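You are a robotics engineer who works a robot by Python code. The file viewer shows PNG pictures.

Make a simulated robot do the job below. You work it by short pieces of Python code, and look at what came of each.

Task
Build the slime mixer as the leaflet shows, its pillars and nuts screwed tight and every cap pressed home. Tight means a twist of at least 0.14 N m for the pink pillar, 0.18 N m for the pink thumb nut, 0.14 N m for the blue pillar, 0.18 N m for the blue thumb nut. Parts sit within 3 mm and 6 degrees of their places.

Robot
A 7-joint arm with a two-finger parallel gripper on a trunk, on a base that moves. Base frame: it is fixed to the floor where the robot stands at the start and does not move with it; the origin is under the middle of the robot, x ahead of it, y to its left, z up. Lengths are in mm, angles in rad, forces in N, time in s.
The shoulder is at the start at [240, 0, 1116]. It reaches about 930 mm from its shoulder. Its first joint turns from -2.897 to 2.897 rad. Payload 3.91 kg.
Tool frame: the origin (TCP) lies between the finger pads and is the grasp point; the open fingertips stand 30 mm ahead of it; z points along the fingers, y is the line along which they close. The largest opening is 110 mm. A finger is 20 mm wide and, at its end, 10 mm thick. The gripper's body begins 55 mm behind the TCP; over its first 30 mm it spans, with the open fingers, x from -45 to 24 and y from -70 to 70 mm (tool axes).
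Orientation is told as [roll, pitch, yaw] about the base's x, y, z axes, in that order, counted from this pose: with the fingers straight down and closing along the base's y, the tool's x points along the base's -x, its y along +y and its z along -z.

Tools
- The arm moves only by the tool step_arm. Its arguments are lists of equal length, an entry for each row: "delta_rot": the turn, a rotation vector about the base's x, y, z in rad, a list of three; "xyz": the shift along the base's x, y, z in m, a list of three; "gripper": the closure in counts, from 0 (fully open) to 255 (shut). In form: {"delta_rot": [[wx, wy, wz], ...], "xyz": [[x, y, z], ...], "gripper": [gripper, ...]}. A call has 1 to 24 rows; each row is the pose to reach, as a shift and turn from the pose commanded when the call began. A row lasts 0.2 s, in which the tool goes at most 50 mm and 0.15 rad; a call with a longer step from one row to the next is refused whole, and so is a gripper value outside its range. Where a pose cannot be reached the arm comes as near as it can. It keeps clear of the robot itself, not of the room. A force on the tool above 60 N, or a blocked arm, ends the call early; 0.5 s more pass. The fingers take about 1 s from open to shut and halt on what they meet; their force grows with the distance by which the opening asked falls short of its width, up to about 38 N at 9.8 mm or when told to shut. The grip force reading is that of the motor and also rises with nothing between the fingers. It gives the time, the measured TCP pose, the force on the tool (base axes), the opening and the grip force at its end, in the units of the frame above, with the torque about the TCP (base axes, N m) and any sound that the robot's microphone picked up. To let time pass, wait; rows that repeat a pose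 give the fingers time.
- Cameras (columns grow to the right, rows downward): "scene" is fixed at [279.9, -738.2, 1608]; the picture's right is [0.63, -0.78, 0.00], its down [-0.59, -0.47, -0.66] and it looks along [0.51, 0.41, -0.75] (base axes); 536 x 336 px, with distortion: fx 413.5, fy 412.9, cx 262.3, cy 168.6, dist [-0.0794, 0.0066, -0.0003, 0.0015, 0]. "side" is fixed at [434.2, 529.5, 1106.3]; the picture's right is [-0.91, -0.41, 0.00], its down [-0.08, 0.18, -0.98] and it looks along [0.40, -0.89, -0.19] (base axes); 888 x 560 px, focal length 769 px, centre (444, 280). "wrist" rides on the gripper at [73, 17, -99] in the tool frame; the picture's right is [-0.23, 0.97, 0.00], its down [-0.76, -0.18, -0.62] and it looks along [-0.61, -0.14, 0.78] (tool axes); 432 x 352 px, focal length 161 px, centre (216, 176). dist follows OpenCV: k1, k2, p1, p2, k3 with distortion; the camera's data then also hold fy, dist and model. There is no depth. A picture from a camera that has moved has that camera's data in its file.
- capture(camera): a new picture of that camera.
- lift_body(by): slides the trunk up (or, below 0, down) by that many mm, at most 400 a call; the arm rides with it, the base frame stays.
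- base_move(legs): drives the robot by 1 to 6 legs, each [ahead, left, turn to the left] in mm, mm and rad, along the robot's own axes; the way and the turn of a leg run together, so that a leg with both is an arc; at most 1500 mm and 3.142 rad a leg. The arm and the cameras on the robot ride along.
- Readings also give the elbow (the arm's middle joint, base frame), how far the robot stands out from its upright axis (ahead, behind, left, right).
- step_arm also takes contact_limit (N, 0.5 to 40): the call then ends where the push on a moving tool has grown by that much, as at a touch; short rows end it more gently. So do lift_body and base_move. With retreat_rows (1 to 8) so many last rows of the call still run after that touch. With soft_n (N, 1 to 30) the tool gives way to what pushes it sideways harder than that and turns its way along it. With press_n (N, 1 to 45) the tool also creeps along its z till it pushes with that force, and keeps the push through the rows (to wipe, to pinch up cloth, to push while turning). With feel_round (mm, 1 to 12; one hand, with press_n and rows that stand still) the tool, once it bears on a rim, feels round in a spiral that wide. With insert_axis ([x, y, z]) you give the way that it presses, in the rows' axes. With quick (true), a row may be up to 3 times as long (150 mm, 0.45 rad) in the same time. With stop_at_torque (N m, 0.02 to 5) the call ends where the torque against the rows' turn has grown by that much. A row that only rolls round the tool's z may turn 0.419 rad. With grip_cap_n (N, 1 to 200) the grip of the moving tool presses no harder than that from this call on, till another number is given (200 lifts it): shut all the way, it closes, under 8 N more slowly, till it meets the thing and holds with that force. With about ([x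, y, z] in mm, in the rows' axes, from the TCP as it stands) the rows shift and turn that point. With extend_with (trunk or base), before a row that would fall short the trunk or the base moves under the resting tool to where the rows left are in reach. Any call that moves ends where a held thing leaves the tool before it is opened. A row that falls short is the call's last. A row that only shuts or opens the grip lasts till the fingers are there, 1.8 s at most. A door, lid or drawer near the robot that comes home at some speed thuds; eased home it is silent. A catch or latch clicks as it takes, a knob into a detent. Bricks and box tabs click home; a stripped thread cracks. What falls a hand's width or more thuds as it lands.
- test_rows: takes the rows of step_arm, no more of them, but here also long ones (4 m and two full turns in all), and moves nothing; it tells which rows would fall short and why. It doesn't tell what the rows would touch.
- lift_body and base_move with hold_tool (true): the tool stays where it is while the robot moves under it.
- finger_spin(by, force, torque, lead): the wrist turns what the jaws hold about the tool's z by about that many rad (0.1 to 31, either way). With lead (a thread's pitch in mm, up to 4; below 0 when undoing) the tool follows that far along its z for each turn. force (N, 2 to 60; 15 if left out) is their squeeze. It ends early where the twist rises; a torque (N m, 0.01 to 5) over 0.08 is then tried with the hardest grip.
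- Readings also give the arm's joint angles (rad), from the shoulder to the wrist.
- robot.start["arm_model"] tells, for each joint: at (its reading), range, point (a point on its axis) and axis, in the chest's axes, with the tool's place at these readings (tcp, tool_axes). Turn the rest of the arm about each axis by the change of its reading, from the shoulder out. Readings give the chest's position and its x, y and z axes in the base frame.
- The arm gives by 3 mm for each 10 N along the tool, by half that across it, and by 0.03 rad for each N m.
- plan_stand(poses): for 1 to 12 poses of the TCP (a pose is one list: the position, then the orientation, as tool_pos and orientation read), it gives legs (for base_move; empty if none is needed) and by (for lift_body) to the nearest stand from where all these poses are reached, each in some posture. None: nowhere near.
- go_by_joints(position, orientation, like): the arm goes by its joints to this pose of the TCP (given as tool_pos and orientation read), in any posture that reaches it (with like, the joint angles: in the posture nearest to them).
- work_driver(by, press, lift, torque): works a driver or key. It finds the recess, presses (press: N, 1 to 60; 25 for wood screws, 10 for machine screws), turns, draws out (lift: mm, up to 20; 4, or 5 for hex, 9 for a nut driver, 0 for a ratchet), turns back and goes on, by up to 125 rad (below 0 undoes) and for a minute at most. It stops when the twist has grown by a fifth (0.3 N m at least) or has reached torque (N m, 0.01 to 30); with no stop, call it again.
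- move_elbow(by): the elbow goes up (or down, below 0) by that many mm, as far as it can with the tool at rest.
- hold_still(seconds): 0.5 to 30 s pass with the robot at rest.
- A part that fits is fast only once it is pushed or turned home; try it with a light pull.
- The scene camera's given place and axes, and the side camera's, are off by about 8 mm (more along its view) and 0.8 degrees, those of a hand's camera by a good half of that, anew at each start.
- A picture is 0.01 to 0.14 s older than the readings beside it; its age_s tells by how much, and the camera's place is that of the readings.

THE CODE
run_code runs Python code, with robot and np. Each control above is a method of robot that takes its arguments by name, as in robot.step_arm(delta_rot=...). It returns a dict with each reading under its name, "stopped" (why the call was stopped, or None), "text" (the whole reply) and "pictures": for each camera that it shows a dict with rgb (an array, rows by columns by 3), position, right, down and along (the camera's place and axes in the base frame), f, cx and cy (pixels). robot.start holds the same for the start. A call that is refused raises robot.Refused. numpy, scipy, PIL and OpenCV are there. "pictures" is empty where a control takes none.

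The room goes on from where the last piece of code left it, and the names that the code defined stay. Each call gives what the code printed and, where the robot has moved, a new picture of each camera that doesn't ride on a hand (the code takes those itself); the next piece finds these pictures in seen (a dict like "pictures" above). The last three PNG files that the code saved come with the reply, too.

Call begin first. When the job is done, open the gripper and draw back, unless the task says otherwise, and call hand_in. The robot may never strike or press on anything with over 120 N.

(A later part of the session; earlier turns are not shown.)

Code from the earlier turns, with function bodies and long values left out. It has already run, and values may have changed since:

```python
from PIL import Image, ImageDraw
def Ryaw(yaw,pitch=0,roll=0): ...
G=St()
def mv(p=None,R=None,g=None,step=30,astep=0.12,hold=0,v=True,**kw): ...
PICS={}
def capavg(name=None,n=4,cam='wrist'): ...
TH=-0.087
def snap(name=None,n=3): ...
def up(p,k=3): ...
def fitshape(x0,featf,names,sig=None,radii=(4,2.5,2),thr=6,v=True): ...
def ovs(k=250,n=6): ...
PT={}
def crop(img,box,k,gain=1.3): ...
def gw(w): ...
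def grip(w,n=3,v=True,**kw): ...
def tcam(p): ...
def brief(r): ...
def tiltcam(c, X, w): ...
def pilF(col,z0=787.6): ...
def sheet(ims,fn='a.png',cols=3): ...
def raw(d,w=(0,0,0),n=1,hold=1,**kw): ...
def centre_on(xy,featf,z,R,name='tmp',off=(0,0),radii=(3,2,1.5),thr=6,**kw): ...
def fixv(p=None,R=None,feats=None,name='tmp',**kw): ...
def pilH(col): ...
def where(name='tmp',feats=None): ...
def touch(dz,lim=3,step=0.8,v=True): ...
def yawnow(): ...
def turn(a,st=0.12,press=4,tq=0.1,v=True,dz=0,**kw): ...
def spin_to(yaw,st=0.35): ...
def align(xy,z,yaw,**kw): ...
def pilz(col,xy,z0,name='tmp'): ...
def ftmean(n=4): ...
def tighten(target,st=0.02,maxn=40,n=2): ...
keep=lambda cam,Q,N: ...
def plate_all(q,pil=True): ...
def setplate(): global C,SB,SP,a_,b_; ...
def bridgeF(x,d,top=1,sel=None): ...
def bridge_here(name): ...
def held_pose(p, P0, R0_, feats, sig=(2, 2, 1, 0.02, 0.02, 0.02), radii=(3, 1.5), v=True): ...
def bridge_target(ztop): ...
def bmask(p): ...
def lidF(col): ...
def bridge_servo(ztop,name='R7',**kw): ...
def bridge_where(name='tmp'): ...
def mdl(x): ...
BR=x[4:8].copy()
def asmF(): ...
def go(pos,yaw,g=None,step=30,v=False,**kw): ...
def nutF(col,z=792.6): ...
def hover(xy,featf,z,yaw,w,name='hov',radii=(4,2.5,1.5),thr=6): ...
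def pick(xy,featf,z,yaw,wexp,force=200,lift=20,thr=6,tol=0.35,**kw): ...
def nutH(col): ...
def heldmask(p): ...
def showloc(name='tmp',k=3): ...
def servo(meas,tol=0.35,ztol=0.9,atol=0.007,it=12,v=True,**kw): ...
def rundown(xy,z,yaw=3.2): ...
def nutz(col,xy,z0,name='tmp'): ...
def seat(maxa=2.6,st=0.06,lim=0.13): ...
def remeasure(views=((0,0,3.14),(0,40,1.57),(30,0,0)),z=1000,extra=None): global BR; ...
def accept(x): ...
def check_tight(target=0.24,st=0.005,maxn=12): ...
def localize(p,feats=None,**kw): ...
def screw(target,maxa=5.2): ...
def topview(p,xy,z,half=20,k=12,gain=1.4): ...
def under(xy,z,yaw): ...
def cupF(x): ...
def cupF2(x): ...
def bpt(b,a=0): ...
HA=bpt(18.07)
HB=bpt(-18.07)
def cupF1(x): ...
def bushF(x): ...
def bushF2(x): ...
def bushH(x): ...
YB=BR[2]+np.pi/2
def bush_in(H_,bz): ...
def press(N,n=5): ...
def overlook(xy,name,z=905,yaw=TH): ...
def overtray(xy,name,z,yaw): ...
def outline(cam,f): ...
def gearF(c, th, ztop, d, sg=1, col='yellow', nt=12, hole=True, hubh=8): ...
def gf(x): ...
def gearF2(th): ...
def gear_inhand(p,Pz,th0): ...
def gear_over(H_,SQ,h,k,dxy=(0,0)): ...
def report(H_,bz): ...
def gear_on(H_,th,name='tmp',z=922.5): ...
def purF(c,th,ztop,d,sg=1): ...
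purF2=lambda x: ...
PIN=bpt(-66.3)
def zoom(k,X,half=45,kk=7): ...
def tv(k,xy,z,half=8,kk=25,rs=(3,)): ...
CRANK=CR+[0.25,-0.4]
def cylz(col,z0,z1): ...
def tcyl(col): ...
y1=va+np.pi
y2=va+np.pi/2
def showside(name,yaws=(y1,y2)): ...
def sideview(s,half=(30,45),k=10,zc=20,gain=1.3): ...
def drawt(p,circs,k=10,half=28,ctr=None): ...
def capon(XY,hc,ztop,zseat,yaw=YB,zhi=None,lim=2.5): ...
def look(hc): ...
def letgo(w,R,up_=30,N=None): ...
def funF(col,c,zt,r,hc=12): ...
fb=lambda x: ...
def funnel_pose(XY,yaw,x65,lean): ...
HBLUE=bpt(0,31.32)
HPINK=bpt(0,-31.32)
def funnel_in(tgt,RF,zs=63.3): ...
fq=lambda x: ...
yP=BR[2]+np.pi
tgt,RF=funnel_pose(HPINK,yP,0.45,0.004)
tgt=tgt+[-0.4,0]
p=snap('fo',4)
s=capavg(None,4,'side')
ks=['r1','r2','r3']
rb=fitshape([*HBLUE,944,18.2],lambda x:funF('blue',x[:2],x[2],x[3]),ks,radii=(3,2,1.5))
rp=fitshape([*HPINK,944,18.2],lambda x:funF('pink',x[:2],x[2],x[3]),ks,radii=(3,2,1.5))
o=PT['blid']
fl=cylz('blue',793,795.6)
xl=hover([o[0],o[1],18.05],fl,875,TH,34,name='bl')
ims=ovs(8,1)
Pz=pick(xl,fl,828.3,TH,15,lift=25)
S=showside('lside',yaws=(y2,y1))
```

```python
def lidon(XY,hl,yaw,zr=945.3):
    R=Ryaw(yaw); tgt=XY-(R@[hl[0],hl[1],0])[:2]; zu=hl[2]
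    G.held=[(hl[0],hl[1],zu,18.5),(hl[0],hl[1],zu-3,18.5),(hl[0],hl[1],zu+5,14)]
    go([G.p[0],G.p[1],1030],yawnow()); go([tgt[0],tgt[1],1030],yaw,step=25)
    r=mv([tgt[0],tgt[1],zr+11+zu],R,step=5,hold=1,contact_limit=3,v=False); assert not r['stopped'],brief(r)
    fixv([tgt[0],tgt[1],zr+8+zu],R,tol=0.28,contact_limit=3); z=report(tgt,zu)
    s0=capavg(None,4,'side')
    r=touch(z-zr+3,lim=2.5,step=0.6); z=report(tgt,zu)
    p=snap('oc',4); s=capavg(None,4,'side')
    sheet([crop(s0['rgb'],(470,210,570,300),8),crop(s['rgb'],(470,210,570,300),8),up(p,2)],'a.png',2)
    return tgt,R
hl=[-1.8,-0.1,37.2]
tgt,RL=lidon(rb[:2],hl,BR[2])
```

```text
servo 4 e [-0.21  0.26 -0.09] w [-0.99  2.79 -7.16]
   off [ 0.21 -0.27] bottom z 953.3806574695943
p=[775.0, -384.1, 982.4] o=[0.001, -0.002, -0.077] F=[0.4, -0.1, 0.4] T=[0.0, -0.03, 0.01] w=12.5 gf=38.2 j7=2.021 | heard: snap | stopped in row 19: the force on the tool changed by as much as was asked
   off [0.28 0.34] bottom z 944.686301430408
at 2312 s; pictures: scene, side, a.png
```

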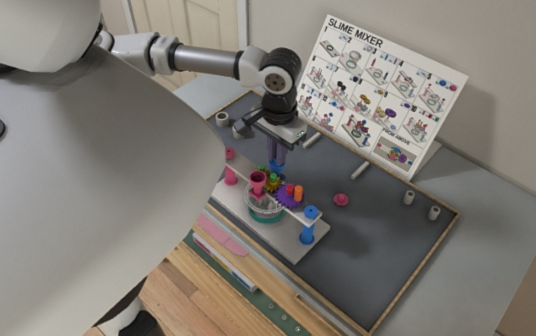

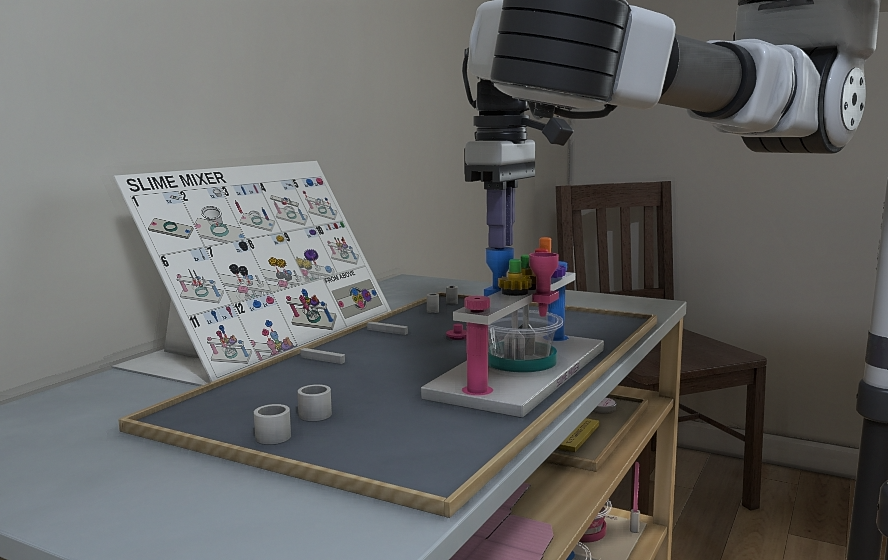

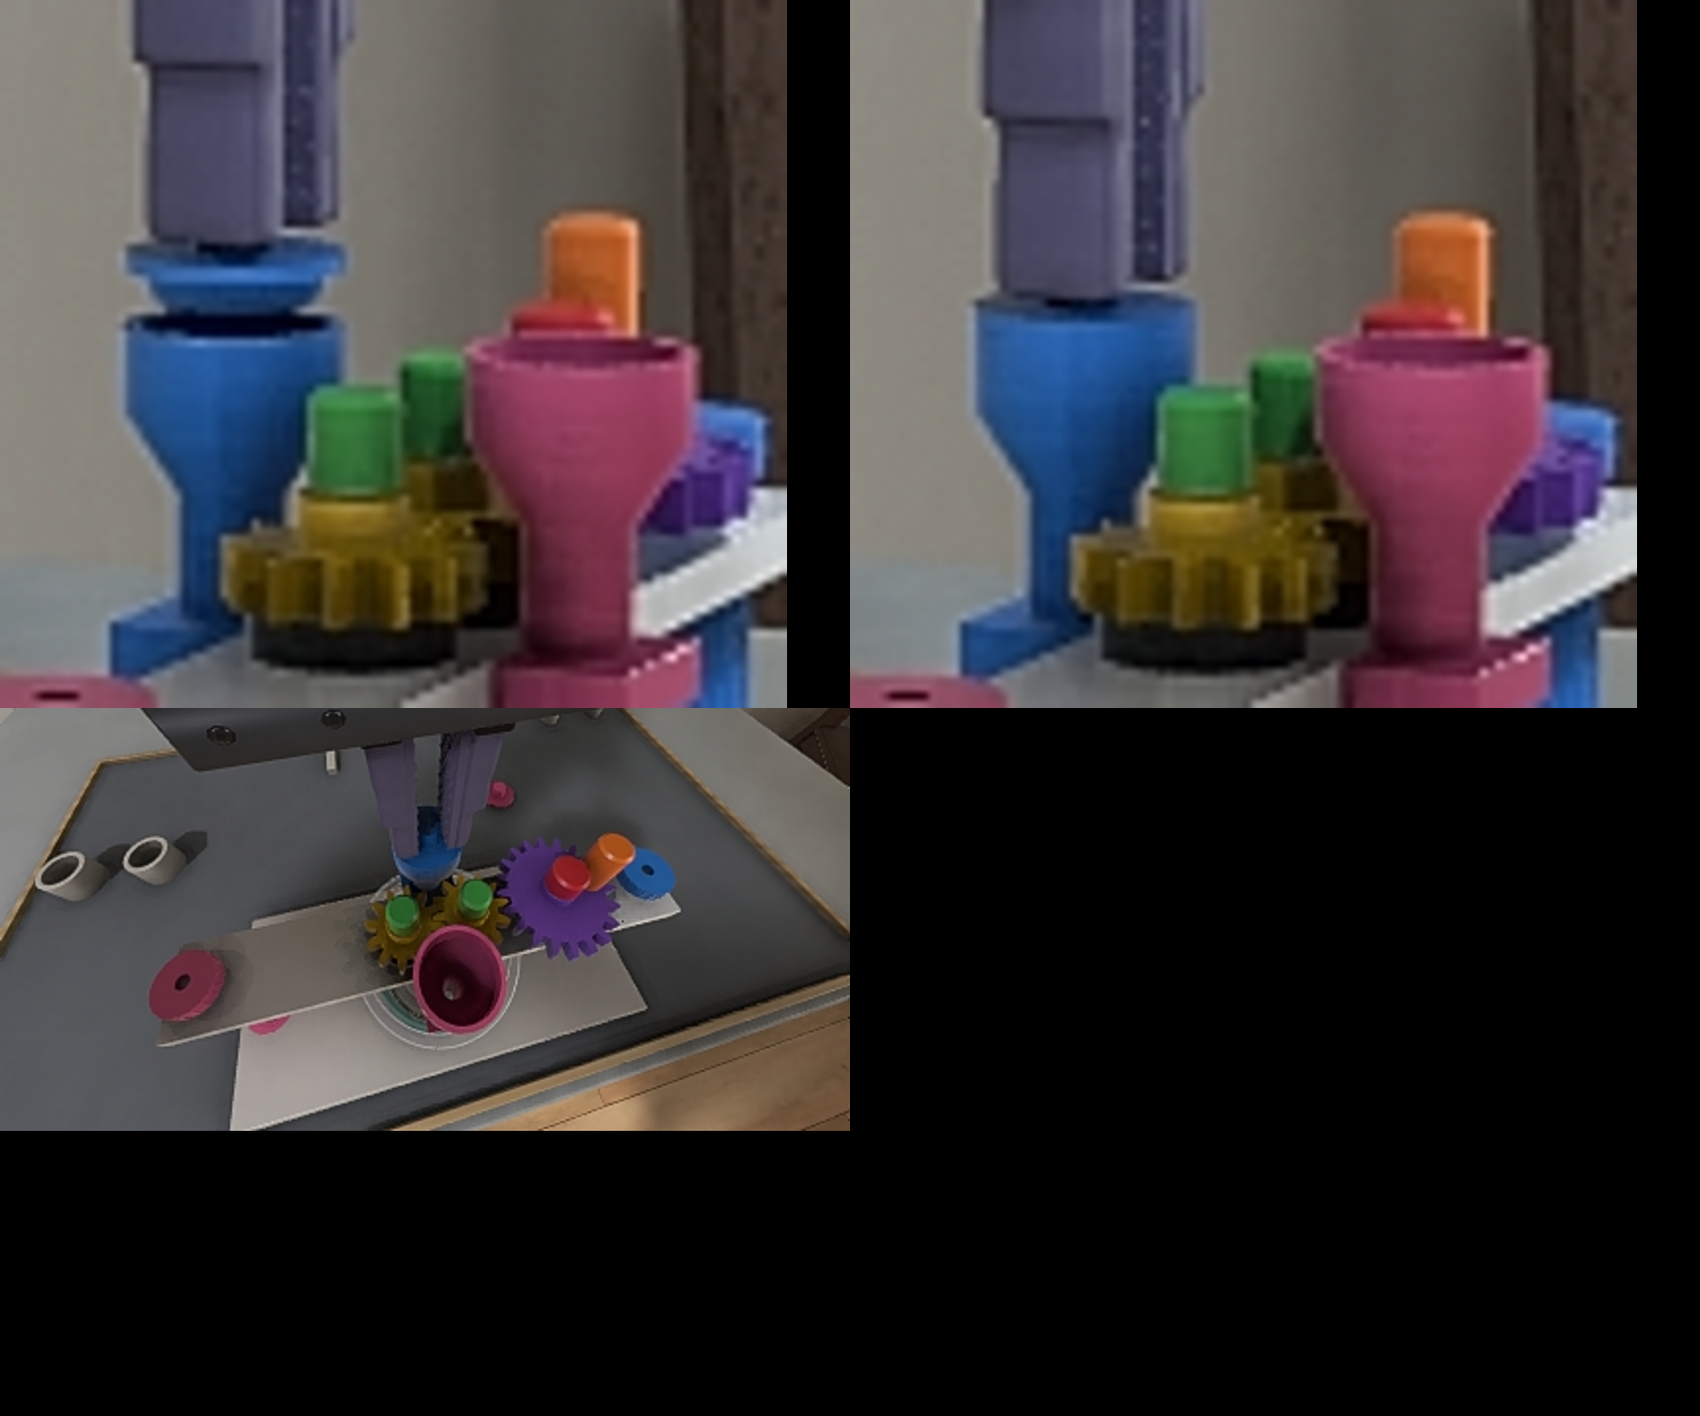

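```python
r=press(11,5); z=report(tgt,hl[2])
letgo(26,RL,25)
o=PT['plid']; go([G.p[0],G.p[1],1030],BR[2],g=gw(46)); s1=capavg(None,4,'side'); go([o[0],o[1],1030],yP)
fl=lambda x:[('out','pink',[(x[0],x[1],793,18.0),(x[0],x[1],795.8,18.0)])]
xl=hover([o[0],o[1]],fl,875,yP,46,name='pl'); ims=ovs(8,1)
Pz=pick(xl,fl,828.3,yP,14.5,lift=25); print(Pz)
snap('lh',4)
mv([G.p[0],G.p[1],1030],step=25,v=False); go([800,-100,1030],y1)
S=showside('lside',yaws=(y1,y2)); 
sheet([Image.fromarray(sideview(s,half=(25,20),k=16,zc=30)) for s in S]+[crop(s1['rgb'],(470,210,570,300),7),drawt(PICS['lh'],[(0,0,Pz-793,18),(0,0,Pz-795.6,18),(0,0,Pz-806,6.5)],half=32)],'a.png',2)
```

```text
p=[775.0, -384.0, 982.3] o=[-0.001, -0.003, -0.077] F=[-0.1, -0.2, 10.9] T=[-0.04, 0.04, 0.0] w=12.5 gf=38.2 j7=2.021 | mean force: [0.51, -0.74, 8.73]
   off [0.23 0.39] bottom z 944.5827742123464
p=[774.7, -384.3, 982.3] o=[0.004, -0.005, -0.077] F=[0.5, 0.9, 5.7] T=[0.02, -0.07, 0.0] w=12.5 gf=38.0 j7=2.018 | mean force: [1.33, 0.58, 5.3]
p=[774.7, -384.3, 982.5] o=[0.004, -0.005, -0.077] F=[0.2, 0.1, 0.4] T=[-0.01, 0.01, -0.02] w=25.2 gf=0.2 j7=2.018 | mean force: [0.21, 0.09, -0.15]
n 63 med|e| 0.07 inl 1.00
   hover fit [ 889.47 -504.94] [0.55 0.38]
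   servo 11 e [ 0.23  0.2  -0.14] w [-5.51  2.16  5.14]
   part at [ 889.35 -505.83] edges 75
p=[888.6, -506.5, 828.1] o=[-0.005, 0.001, 3.052] F=[-0.5, 1.2, -0.2] T=[-0.04, -0.03, -0.03] w=11.8 gf=37.6 j7=-1.175 | mean force: [0.18, 0.11, 0.26]
828.4386085840681
right in tool axes [-0.    1.   -0.01] elev 13.36487700299669
right in tool axes [ 1. -0.  0.] elev 13.392206967771697
at 2351 s; pictures: scene, side, a.png
```

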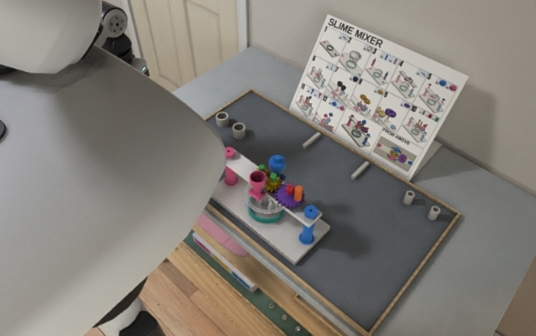

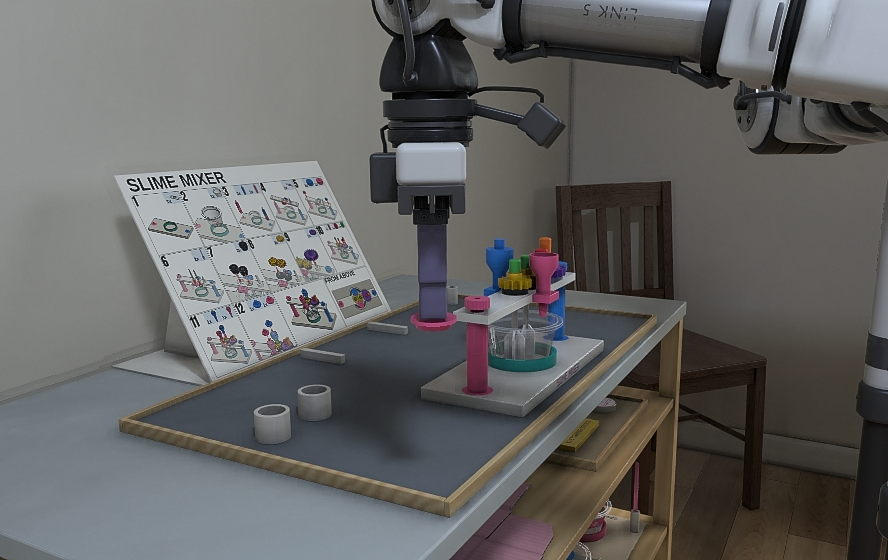

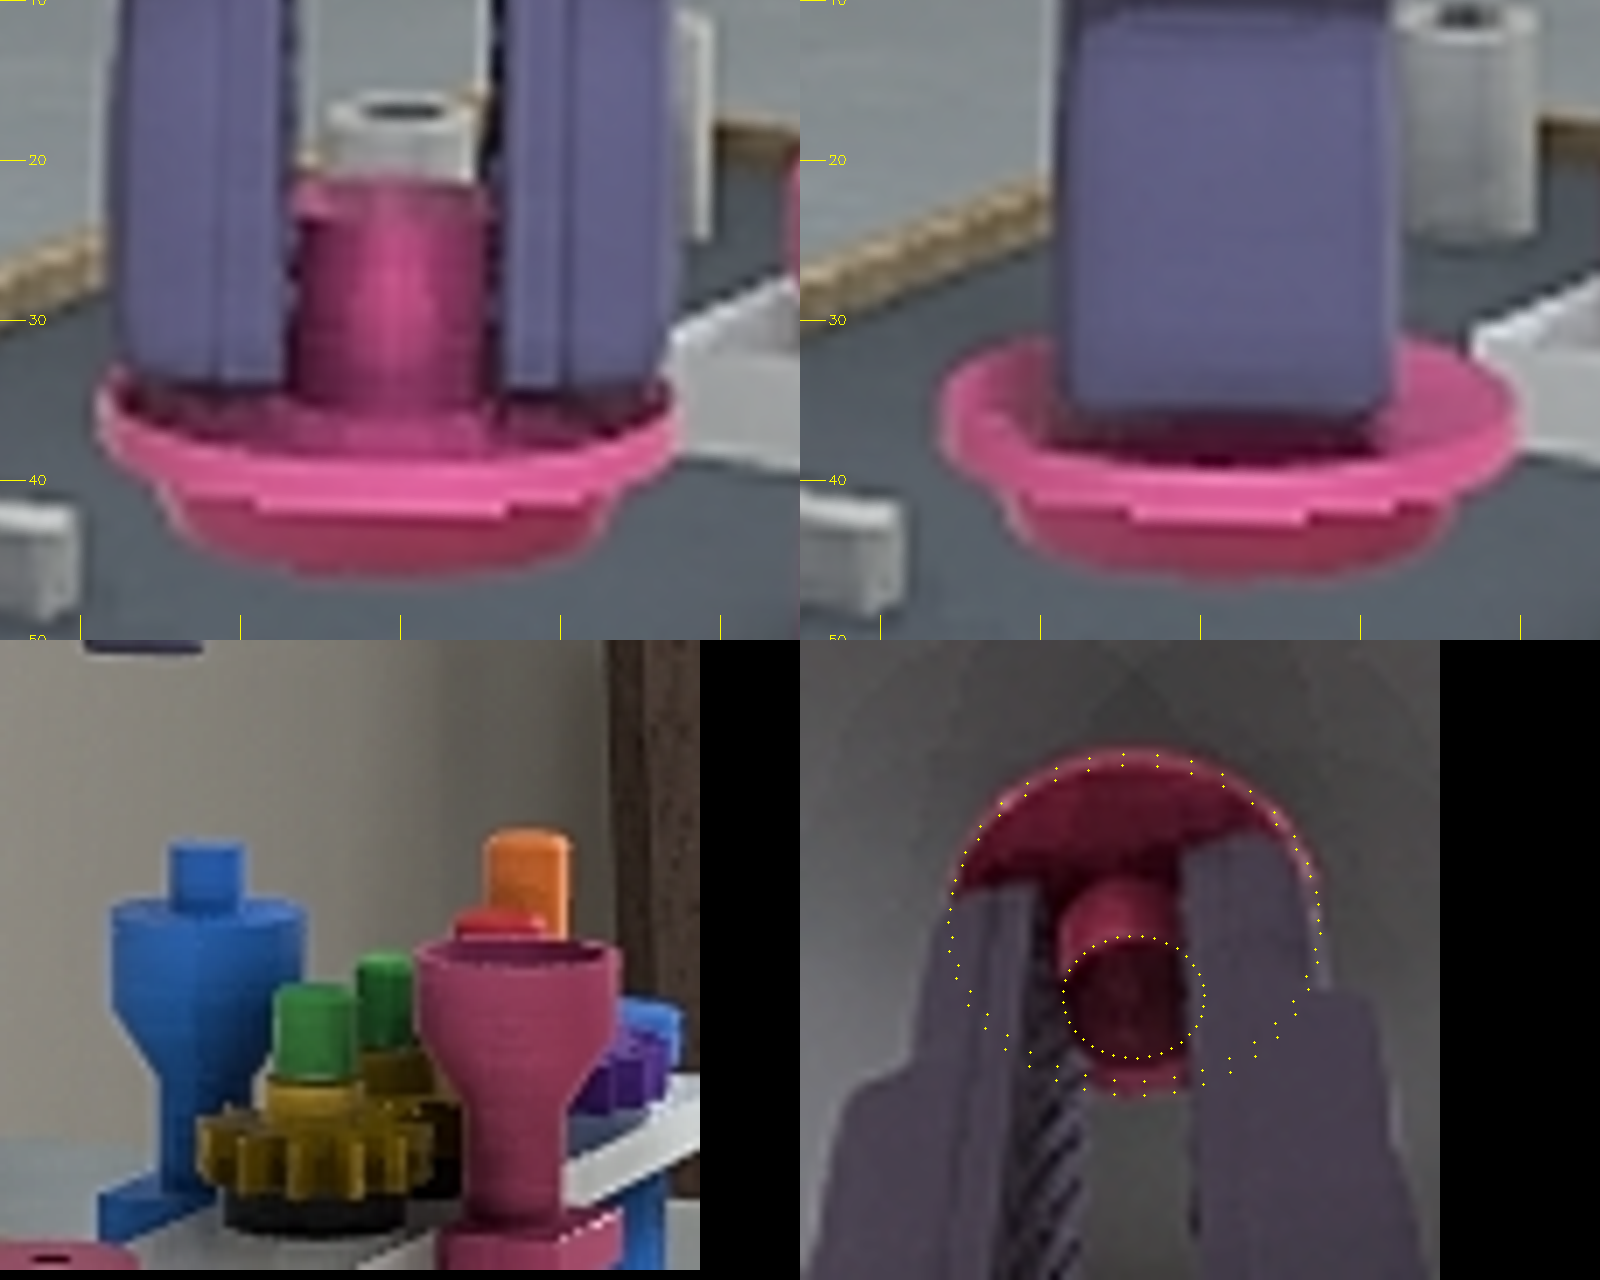

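```python
hl=[0.05,-0.1,35.9]
tgt,RL=lidon(rp[:2],hl,yP,zr=944.7)
```

```text
servo 7 e [-0.2  -0.37  0.29] w [-5.11  2.2   6.33]
   off [0.22 0.38] bottom z 952.438814955178
p=[716.2, -377.3, 981.4] o=[-0.004, 0.003, 3.049] F=[0.4, -0.1, 1.0] T=[-0.02, 0.0, 0.0] w=12.6 gf=37.6 j7=-1.127 | heard: snap | stopped in row 17: the force on the tool changed by as much as was asked
   off [-0.9 -0. ] bottom z 944.9737489500685
at 2367 s; pictures: scene, side, a.png
```

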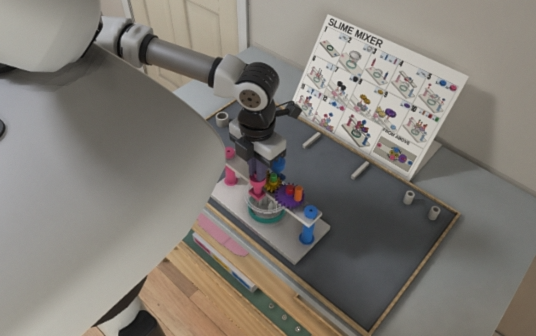

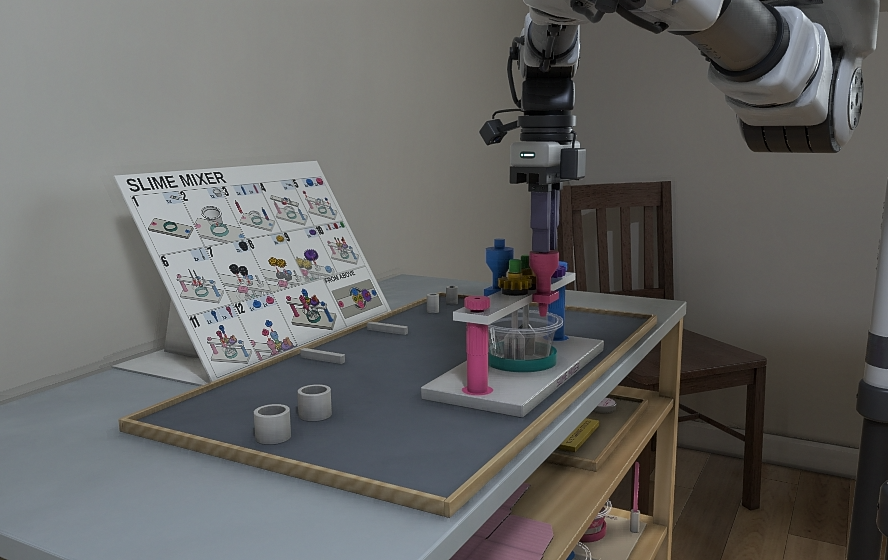

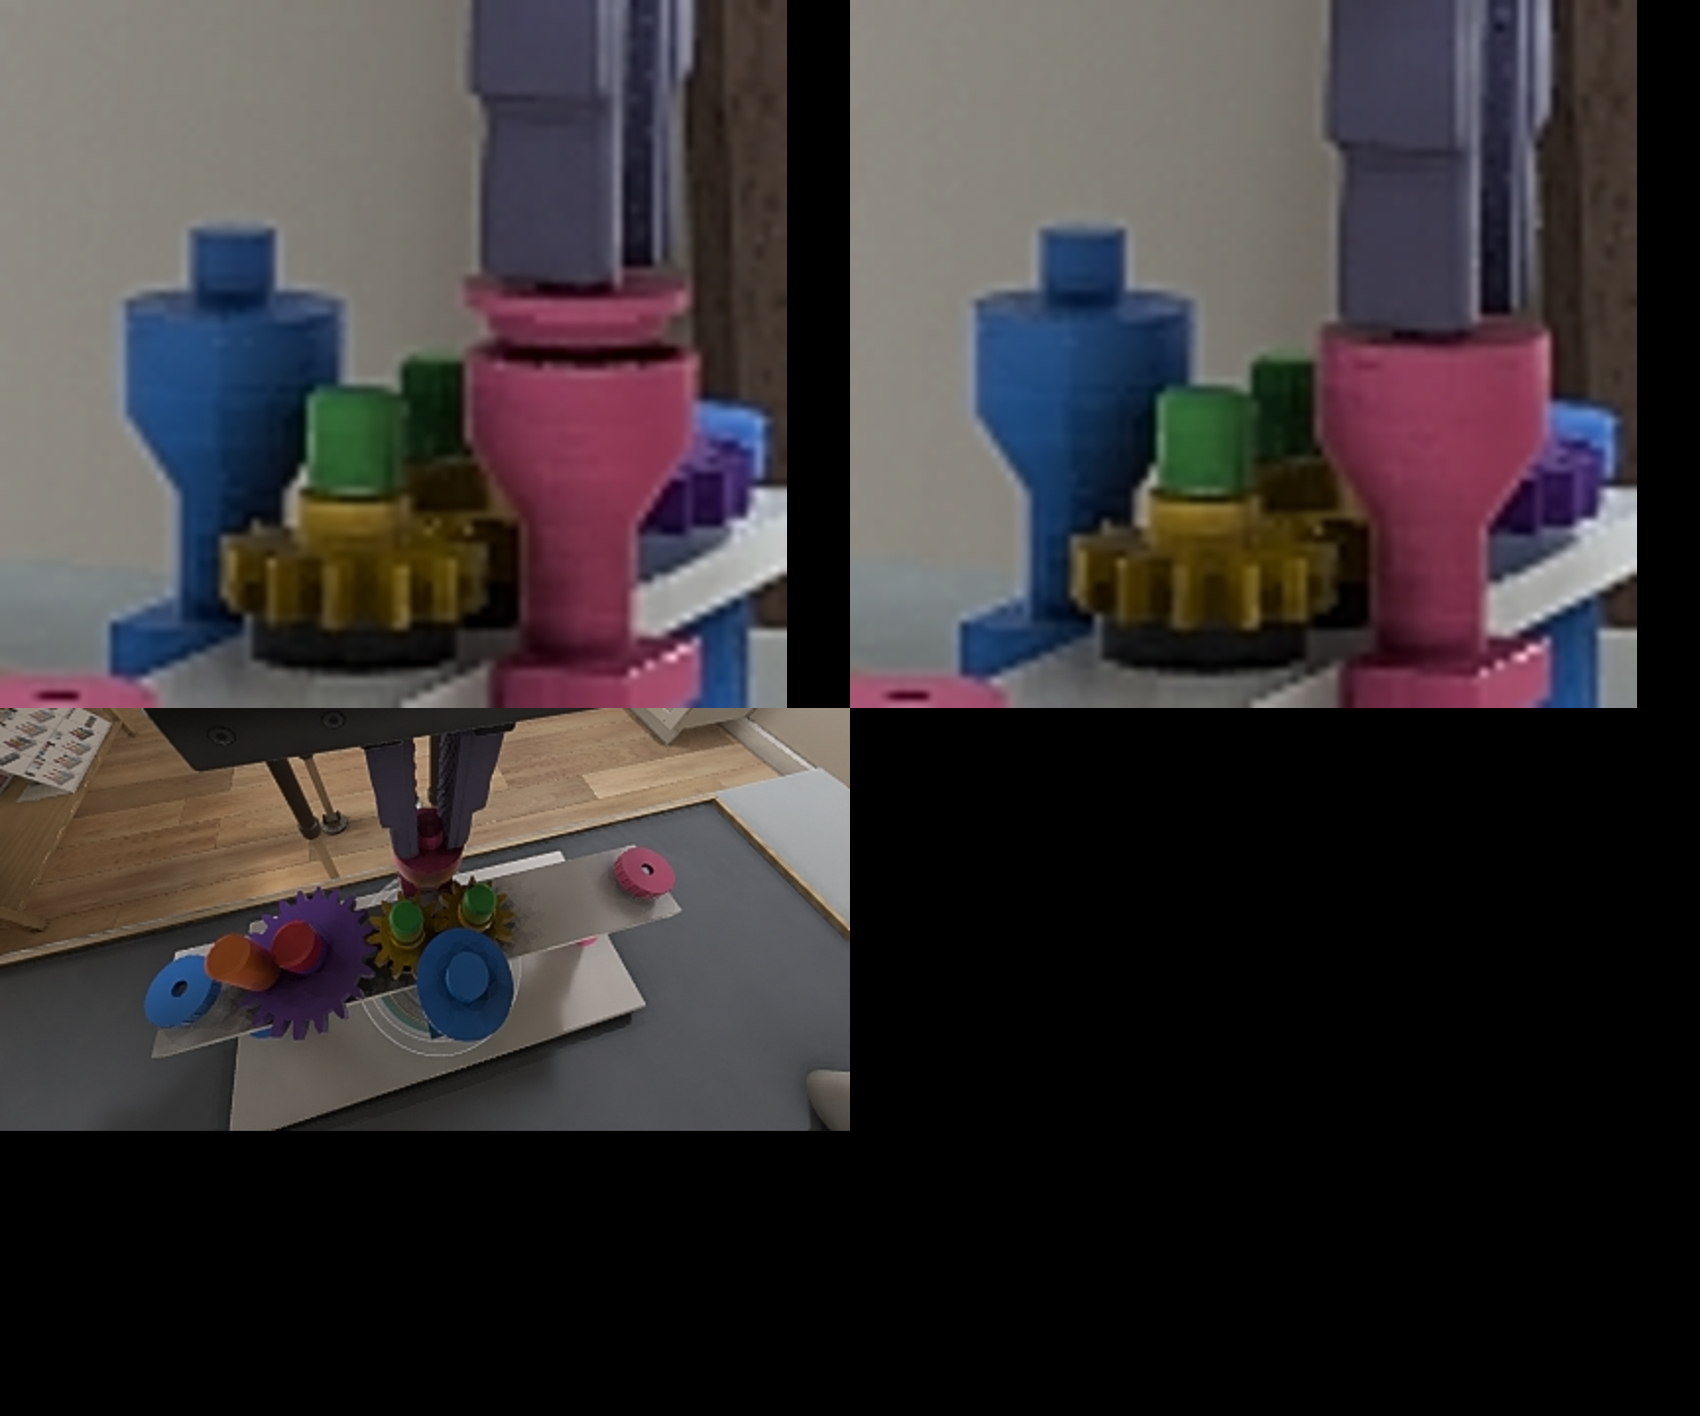

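```python
r=press(11,5); z=report(tgt,hl[2])
letgo(26,RL,30)
go([G.p[0],G.p[1],1025],yP,g=0); grip(110,n=2,v=False); snap('e1',5)
go([BR[0],BR[1]+20,1025],YB); snap('e2',5)
go([BR[0]+35,BR[1],1025],TH); snap('e3',5)
go([BR[0],BR[1]-60,1025],YB); snap('e4',5)
ks=['e1','e2','e3','e4']
for k in ks: localize(PICS[k])
def chk(name,col,XY,z0,z1,r):
    x=fitshape([*XY,z1,r],lambda x:[('out',col,[(x[0],x[1],x[2]-(z1-z0),x[3]),(x[0],x[1],x[2],x[3])])],ks,sig=[3,3,3,1],radii=(3,2,1.5),v=False)
    print(name,'off',np.round(x[:2]-XY,1),'top',round(x[2],1),'r',round(x[3],1))
chk('orange','orange',CRANK,915.5,951,8); chk('red','red',PIN,923.5,938,9); chk('greenB','green',HB,923.5,938,7.4); chk('greenA','green',HA,923.5,938,7.4)
chk('blue lid','blue',HBLUE,933,947.7,18); chk('pink lid','pink',HPINK,933,947.7,18)
chk('pink nut','pink',bpt(125.9),900.5,910,14); chk('blue nut','blue',bpt(-125.9),900.5,910,14)
sheet([up(PICS[k],2) for k in ks],'a.png',2)
```

```text
p=[716.0, -377.4, 981.3] o=[-0.005, 0.004, 3.051] F=[-0.1, 0.0, 11.8] T=[0.0, 0.02, 0.01] w=12.6 gf=38.1 j7=-1.129 | mean force: [-0.62, 0.15, 9.88]
   off [-1.04 -0.07] bottom z 944.8454529399878
p=[716.1, -377.4, 981.3] o=[-0.005, 0.003, 3.051] F=[-0.2, 0.1, 2.4] T=[0.0, 0.01, 0.01] w=12.6 gf=37.9 j7=-1.129 | mean force: [-0.35, 0.19, 2.95]
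p=[715.0, -379.0, 979.9] o=[-0.005, 0.003, 3.051] F=[-0.7, 0.5, 0.1] T=[0.05, 0.0, 0.0] w=26.4 gf=0.0 j7=-1.129 | mean force: [0.17, -0.03, 0.84]
n 242 med|e| 0.18 inl 0.87
  loc [ 0.35  0.47  0.05  0.49  0.5  -0.42]
n 153 med|e| 0.18 inl 0.87
  loc [-0.28 -0.16  0.13  0.32 -0.1   0.04]
n 230 med|e| 0.19 inl 0.87
  loc [ 0.47  0.19  0.02 -0.49 -0.18 -0.17]
n 266 med|e| 0.21 inl 0.85
  loc [ 0.2   1.78 -0.67 -0.55  0.04  0.34]
orange off [-0.5  1. ] top 951.6 r 7.8
red off [-0.2  0.2] top 939.7 r 8.9
greenB off [0.2 0.6] top 939.1 r 6.9
greenA off [0.2 0.1] top 938.4 r 6.9
blue lid off [-1.2 -0.5] top 948.4 r 17.9
pink lid off [0.8 0.5] top 947.9 r 18.0
pink nut off [-1.2 -0.8] top 912.1 r 14.0
blue nut off [0.2 1.2] top 913.0 r 13.9
at 2384 s; pictures: scene, side, a.png
```

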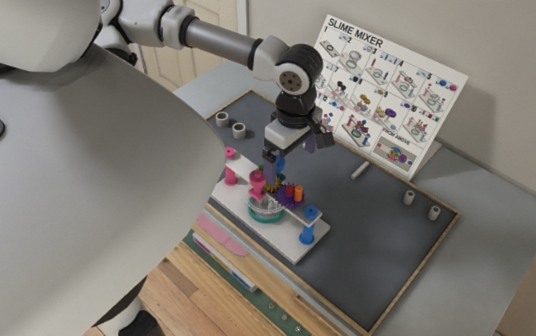

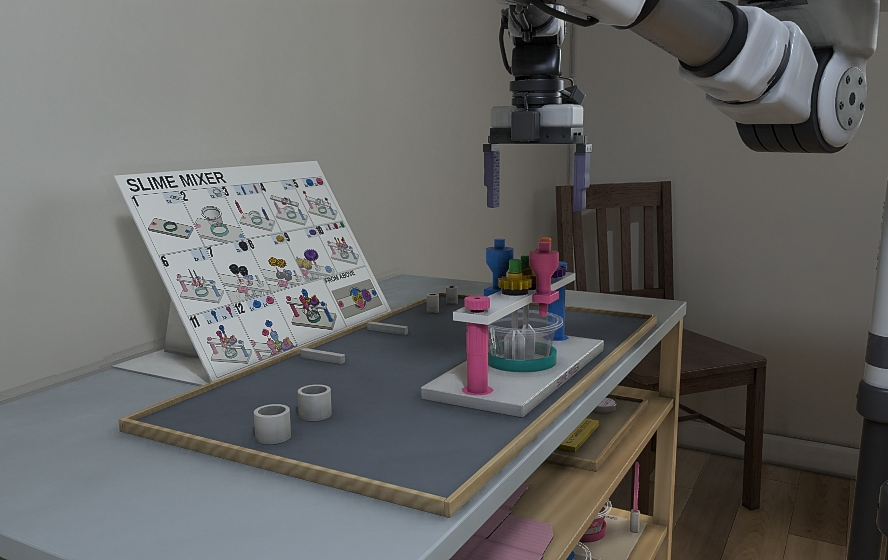

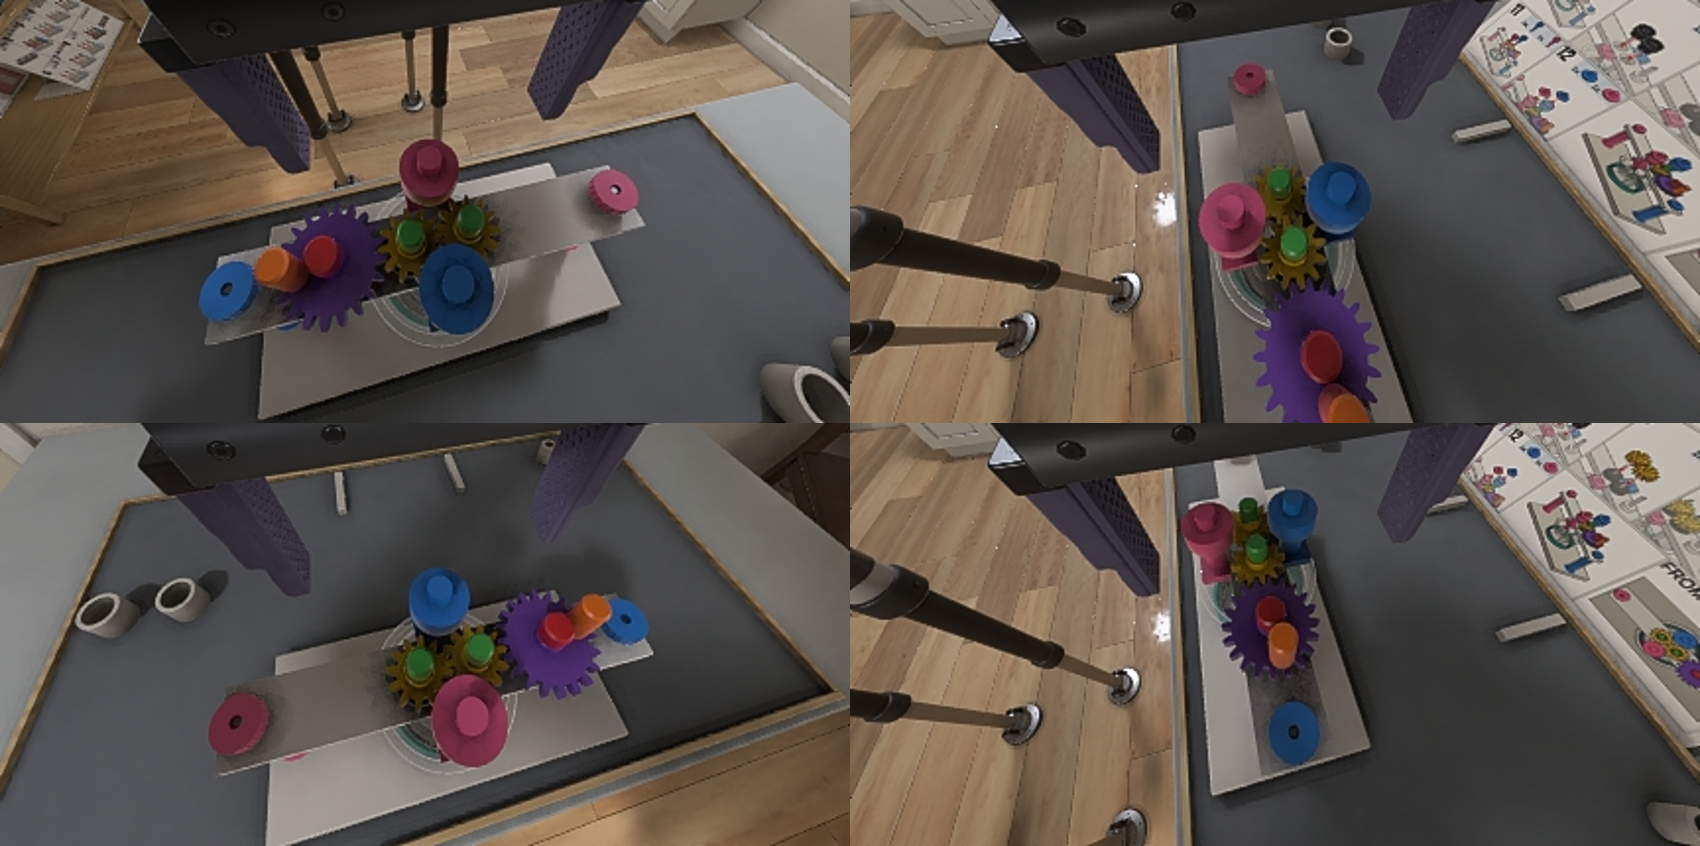

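```python
go([G.p[0],G.p[1],1080],YB); go([900,-520,1080],TH); go([930,-520,960],TH); pl=snap('leaf',6)
go([900,-520,1100],TH); r=go([640,-150,1130],0.6); print(brief(r),r['elbow'])
r=robot.hold_still(seconds=5); G.last=r; print(brief(r))
s=capavg(None,8,'side'); old=PICS['oside'][0]
box=(410,225,620,425)
sheet([crop(old['rgb'],box,4),crop(s['rgb'],box,4),up(pl,2),up(PICS['e3'],2)],'a.png',2)
```

```text
p=[639.5, -151.4, 1131.3] o=[-0.004, 0.001, 0.599] F=[0.1, -0.2, -1.1] T=[0.04, -0.01, 0.0] w=109.8 gf=0.0 j7=2.155 [318.2, -52.4, 1210.2]
p=[639.5, -151.3, 1131.3] o=[-0.002, 0.001, 0.599] F=[0.5, -1.3, 0.1] T=[0.02, 0.03, 0.0] w=109.8 gf=0.0 j7=2.155 | mean force: [0.05, -0.1, 0.06]
at 2400 s; pictures: scene, side, a.png
```

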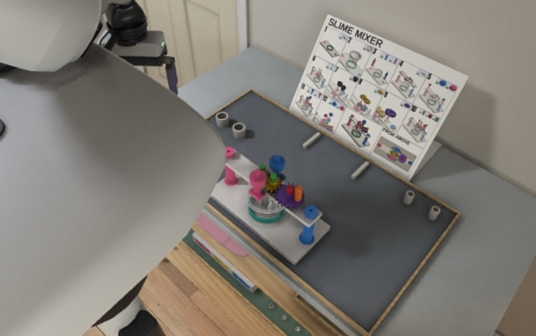

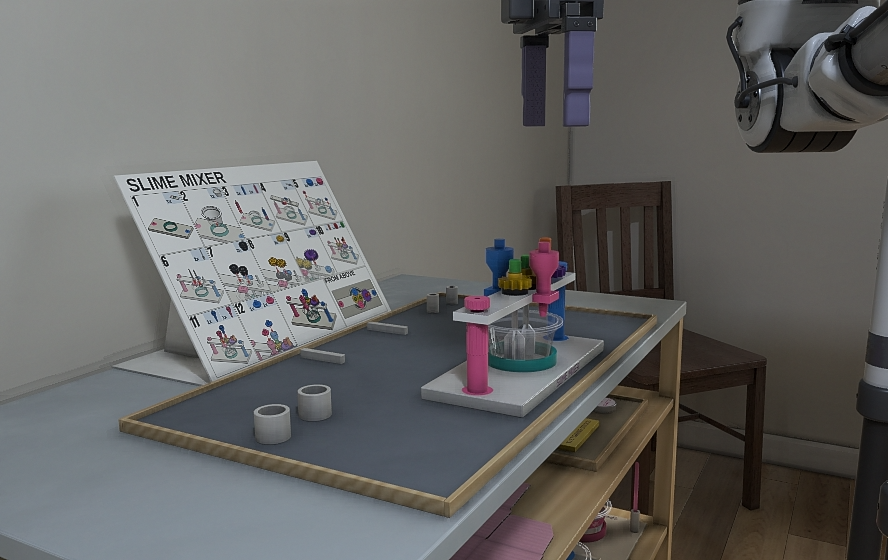

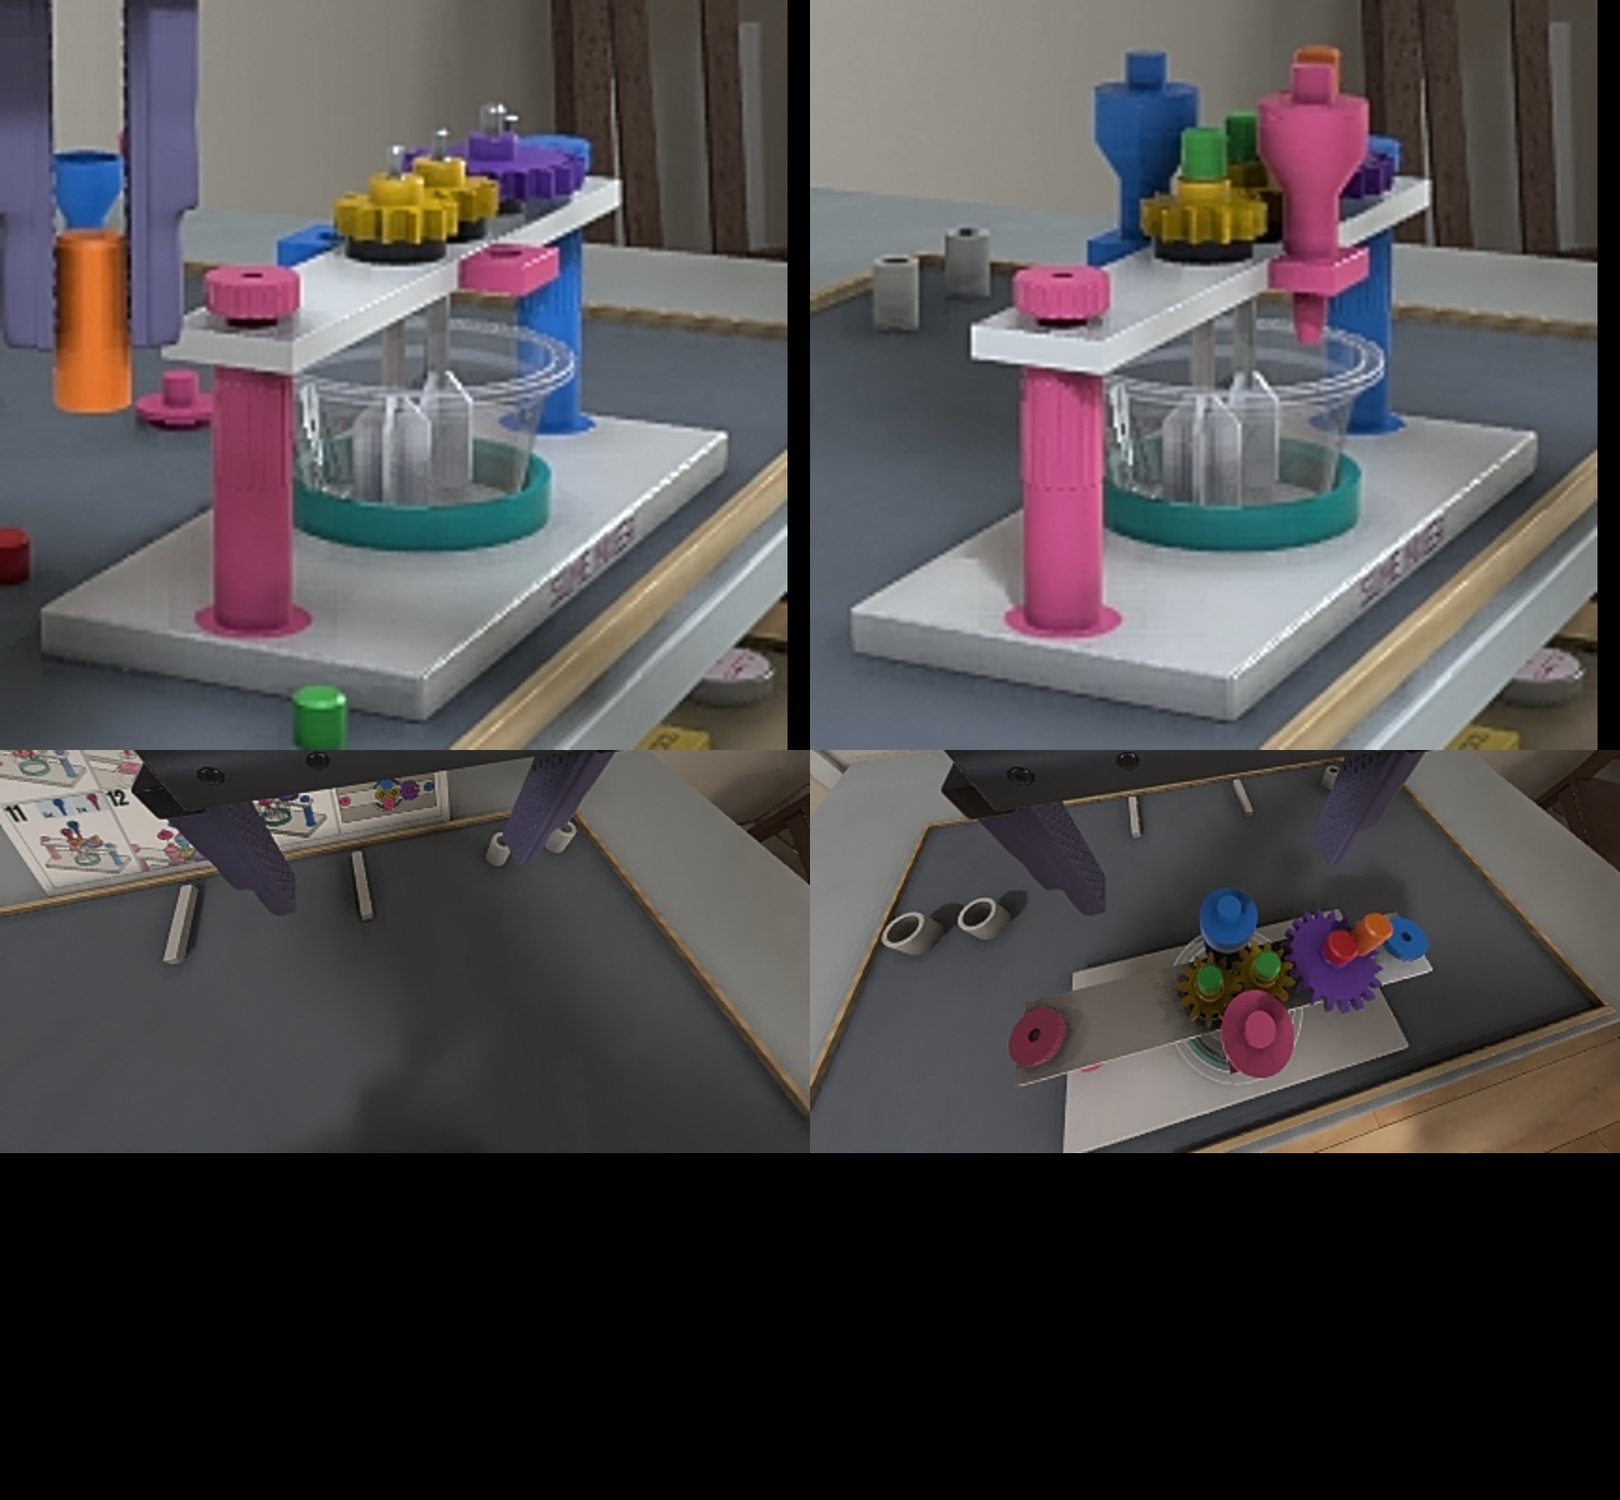

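Request:
hand_in()

```text
Handed in.
```

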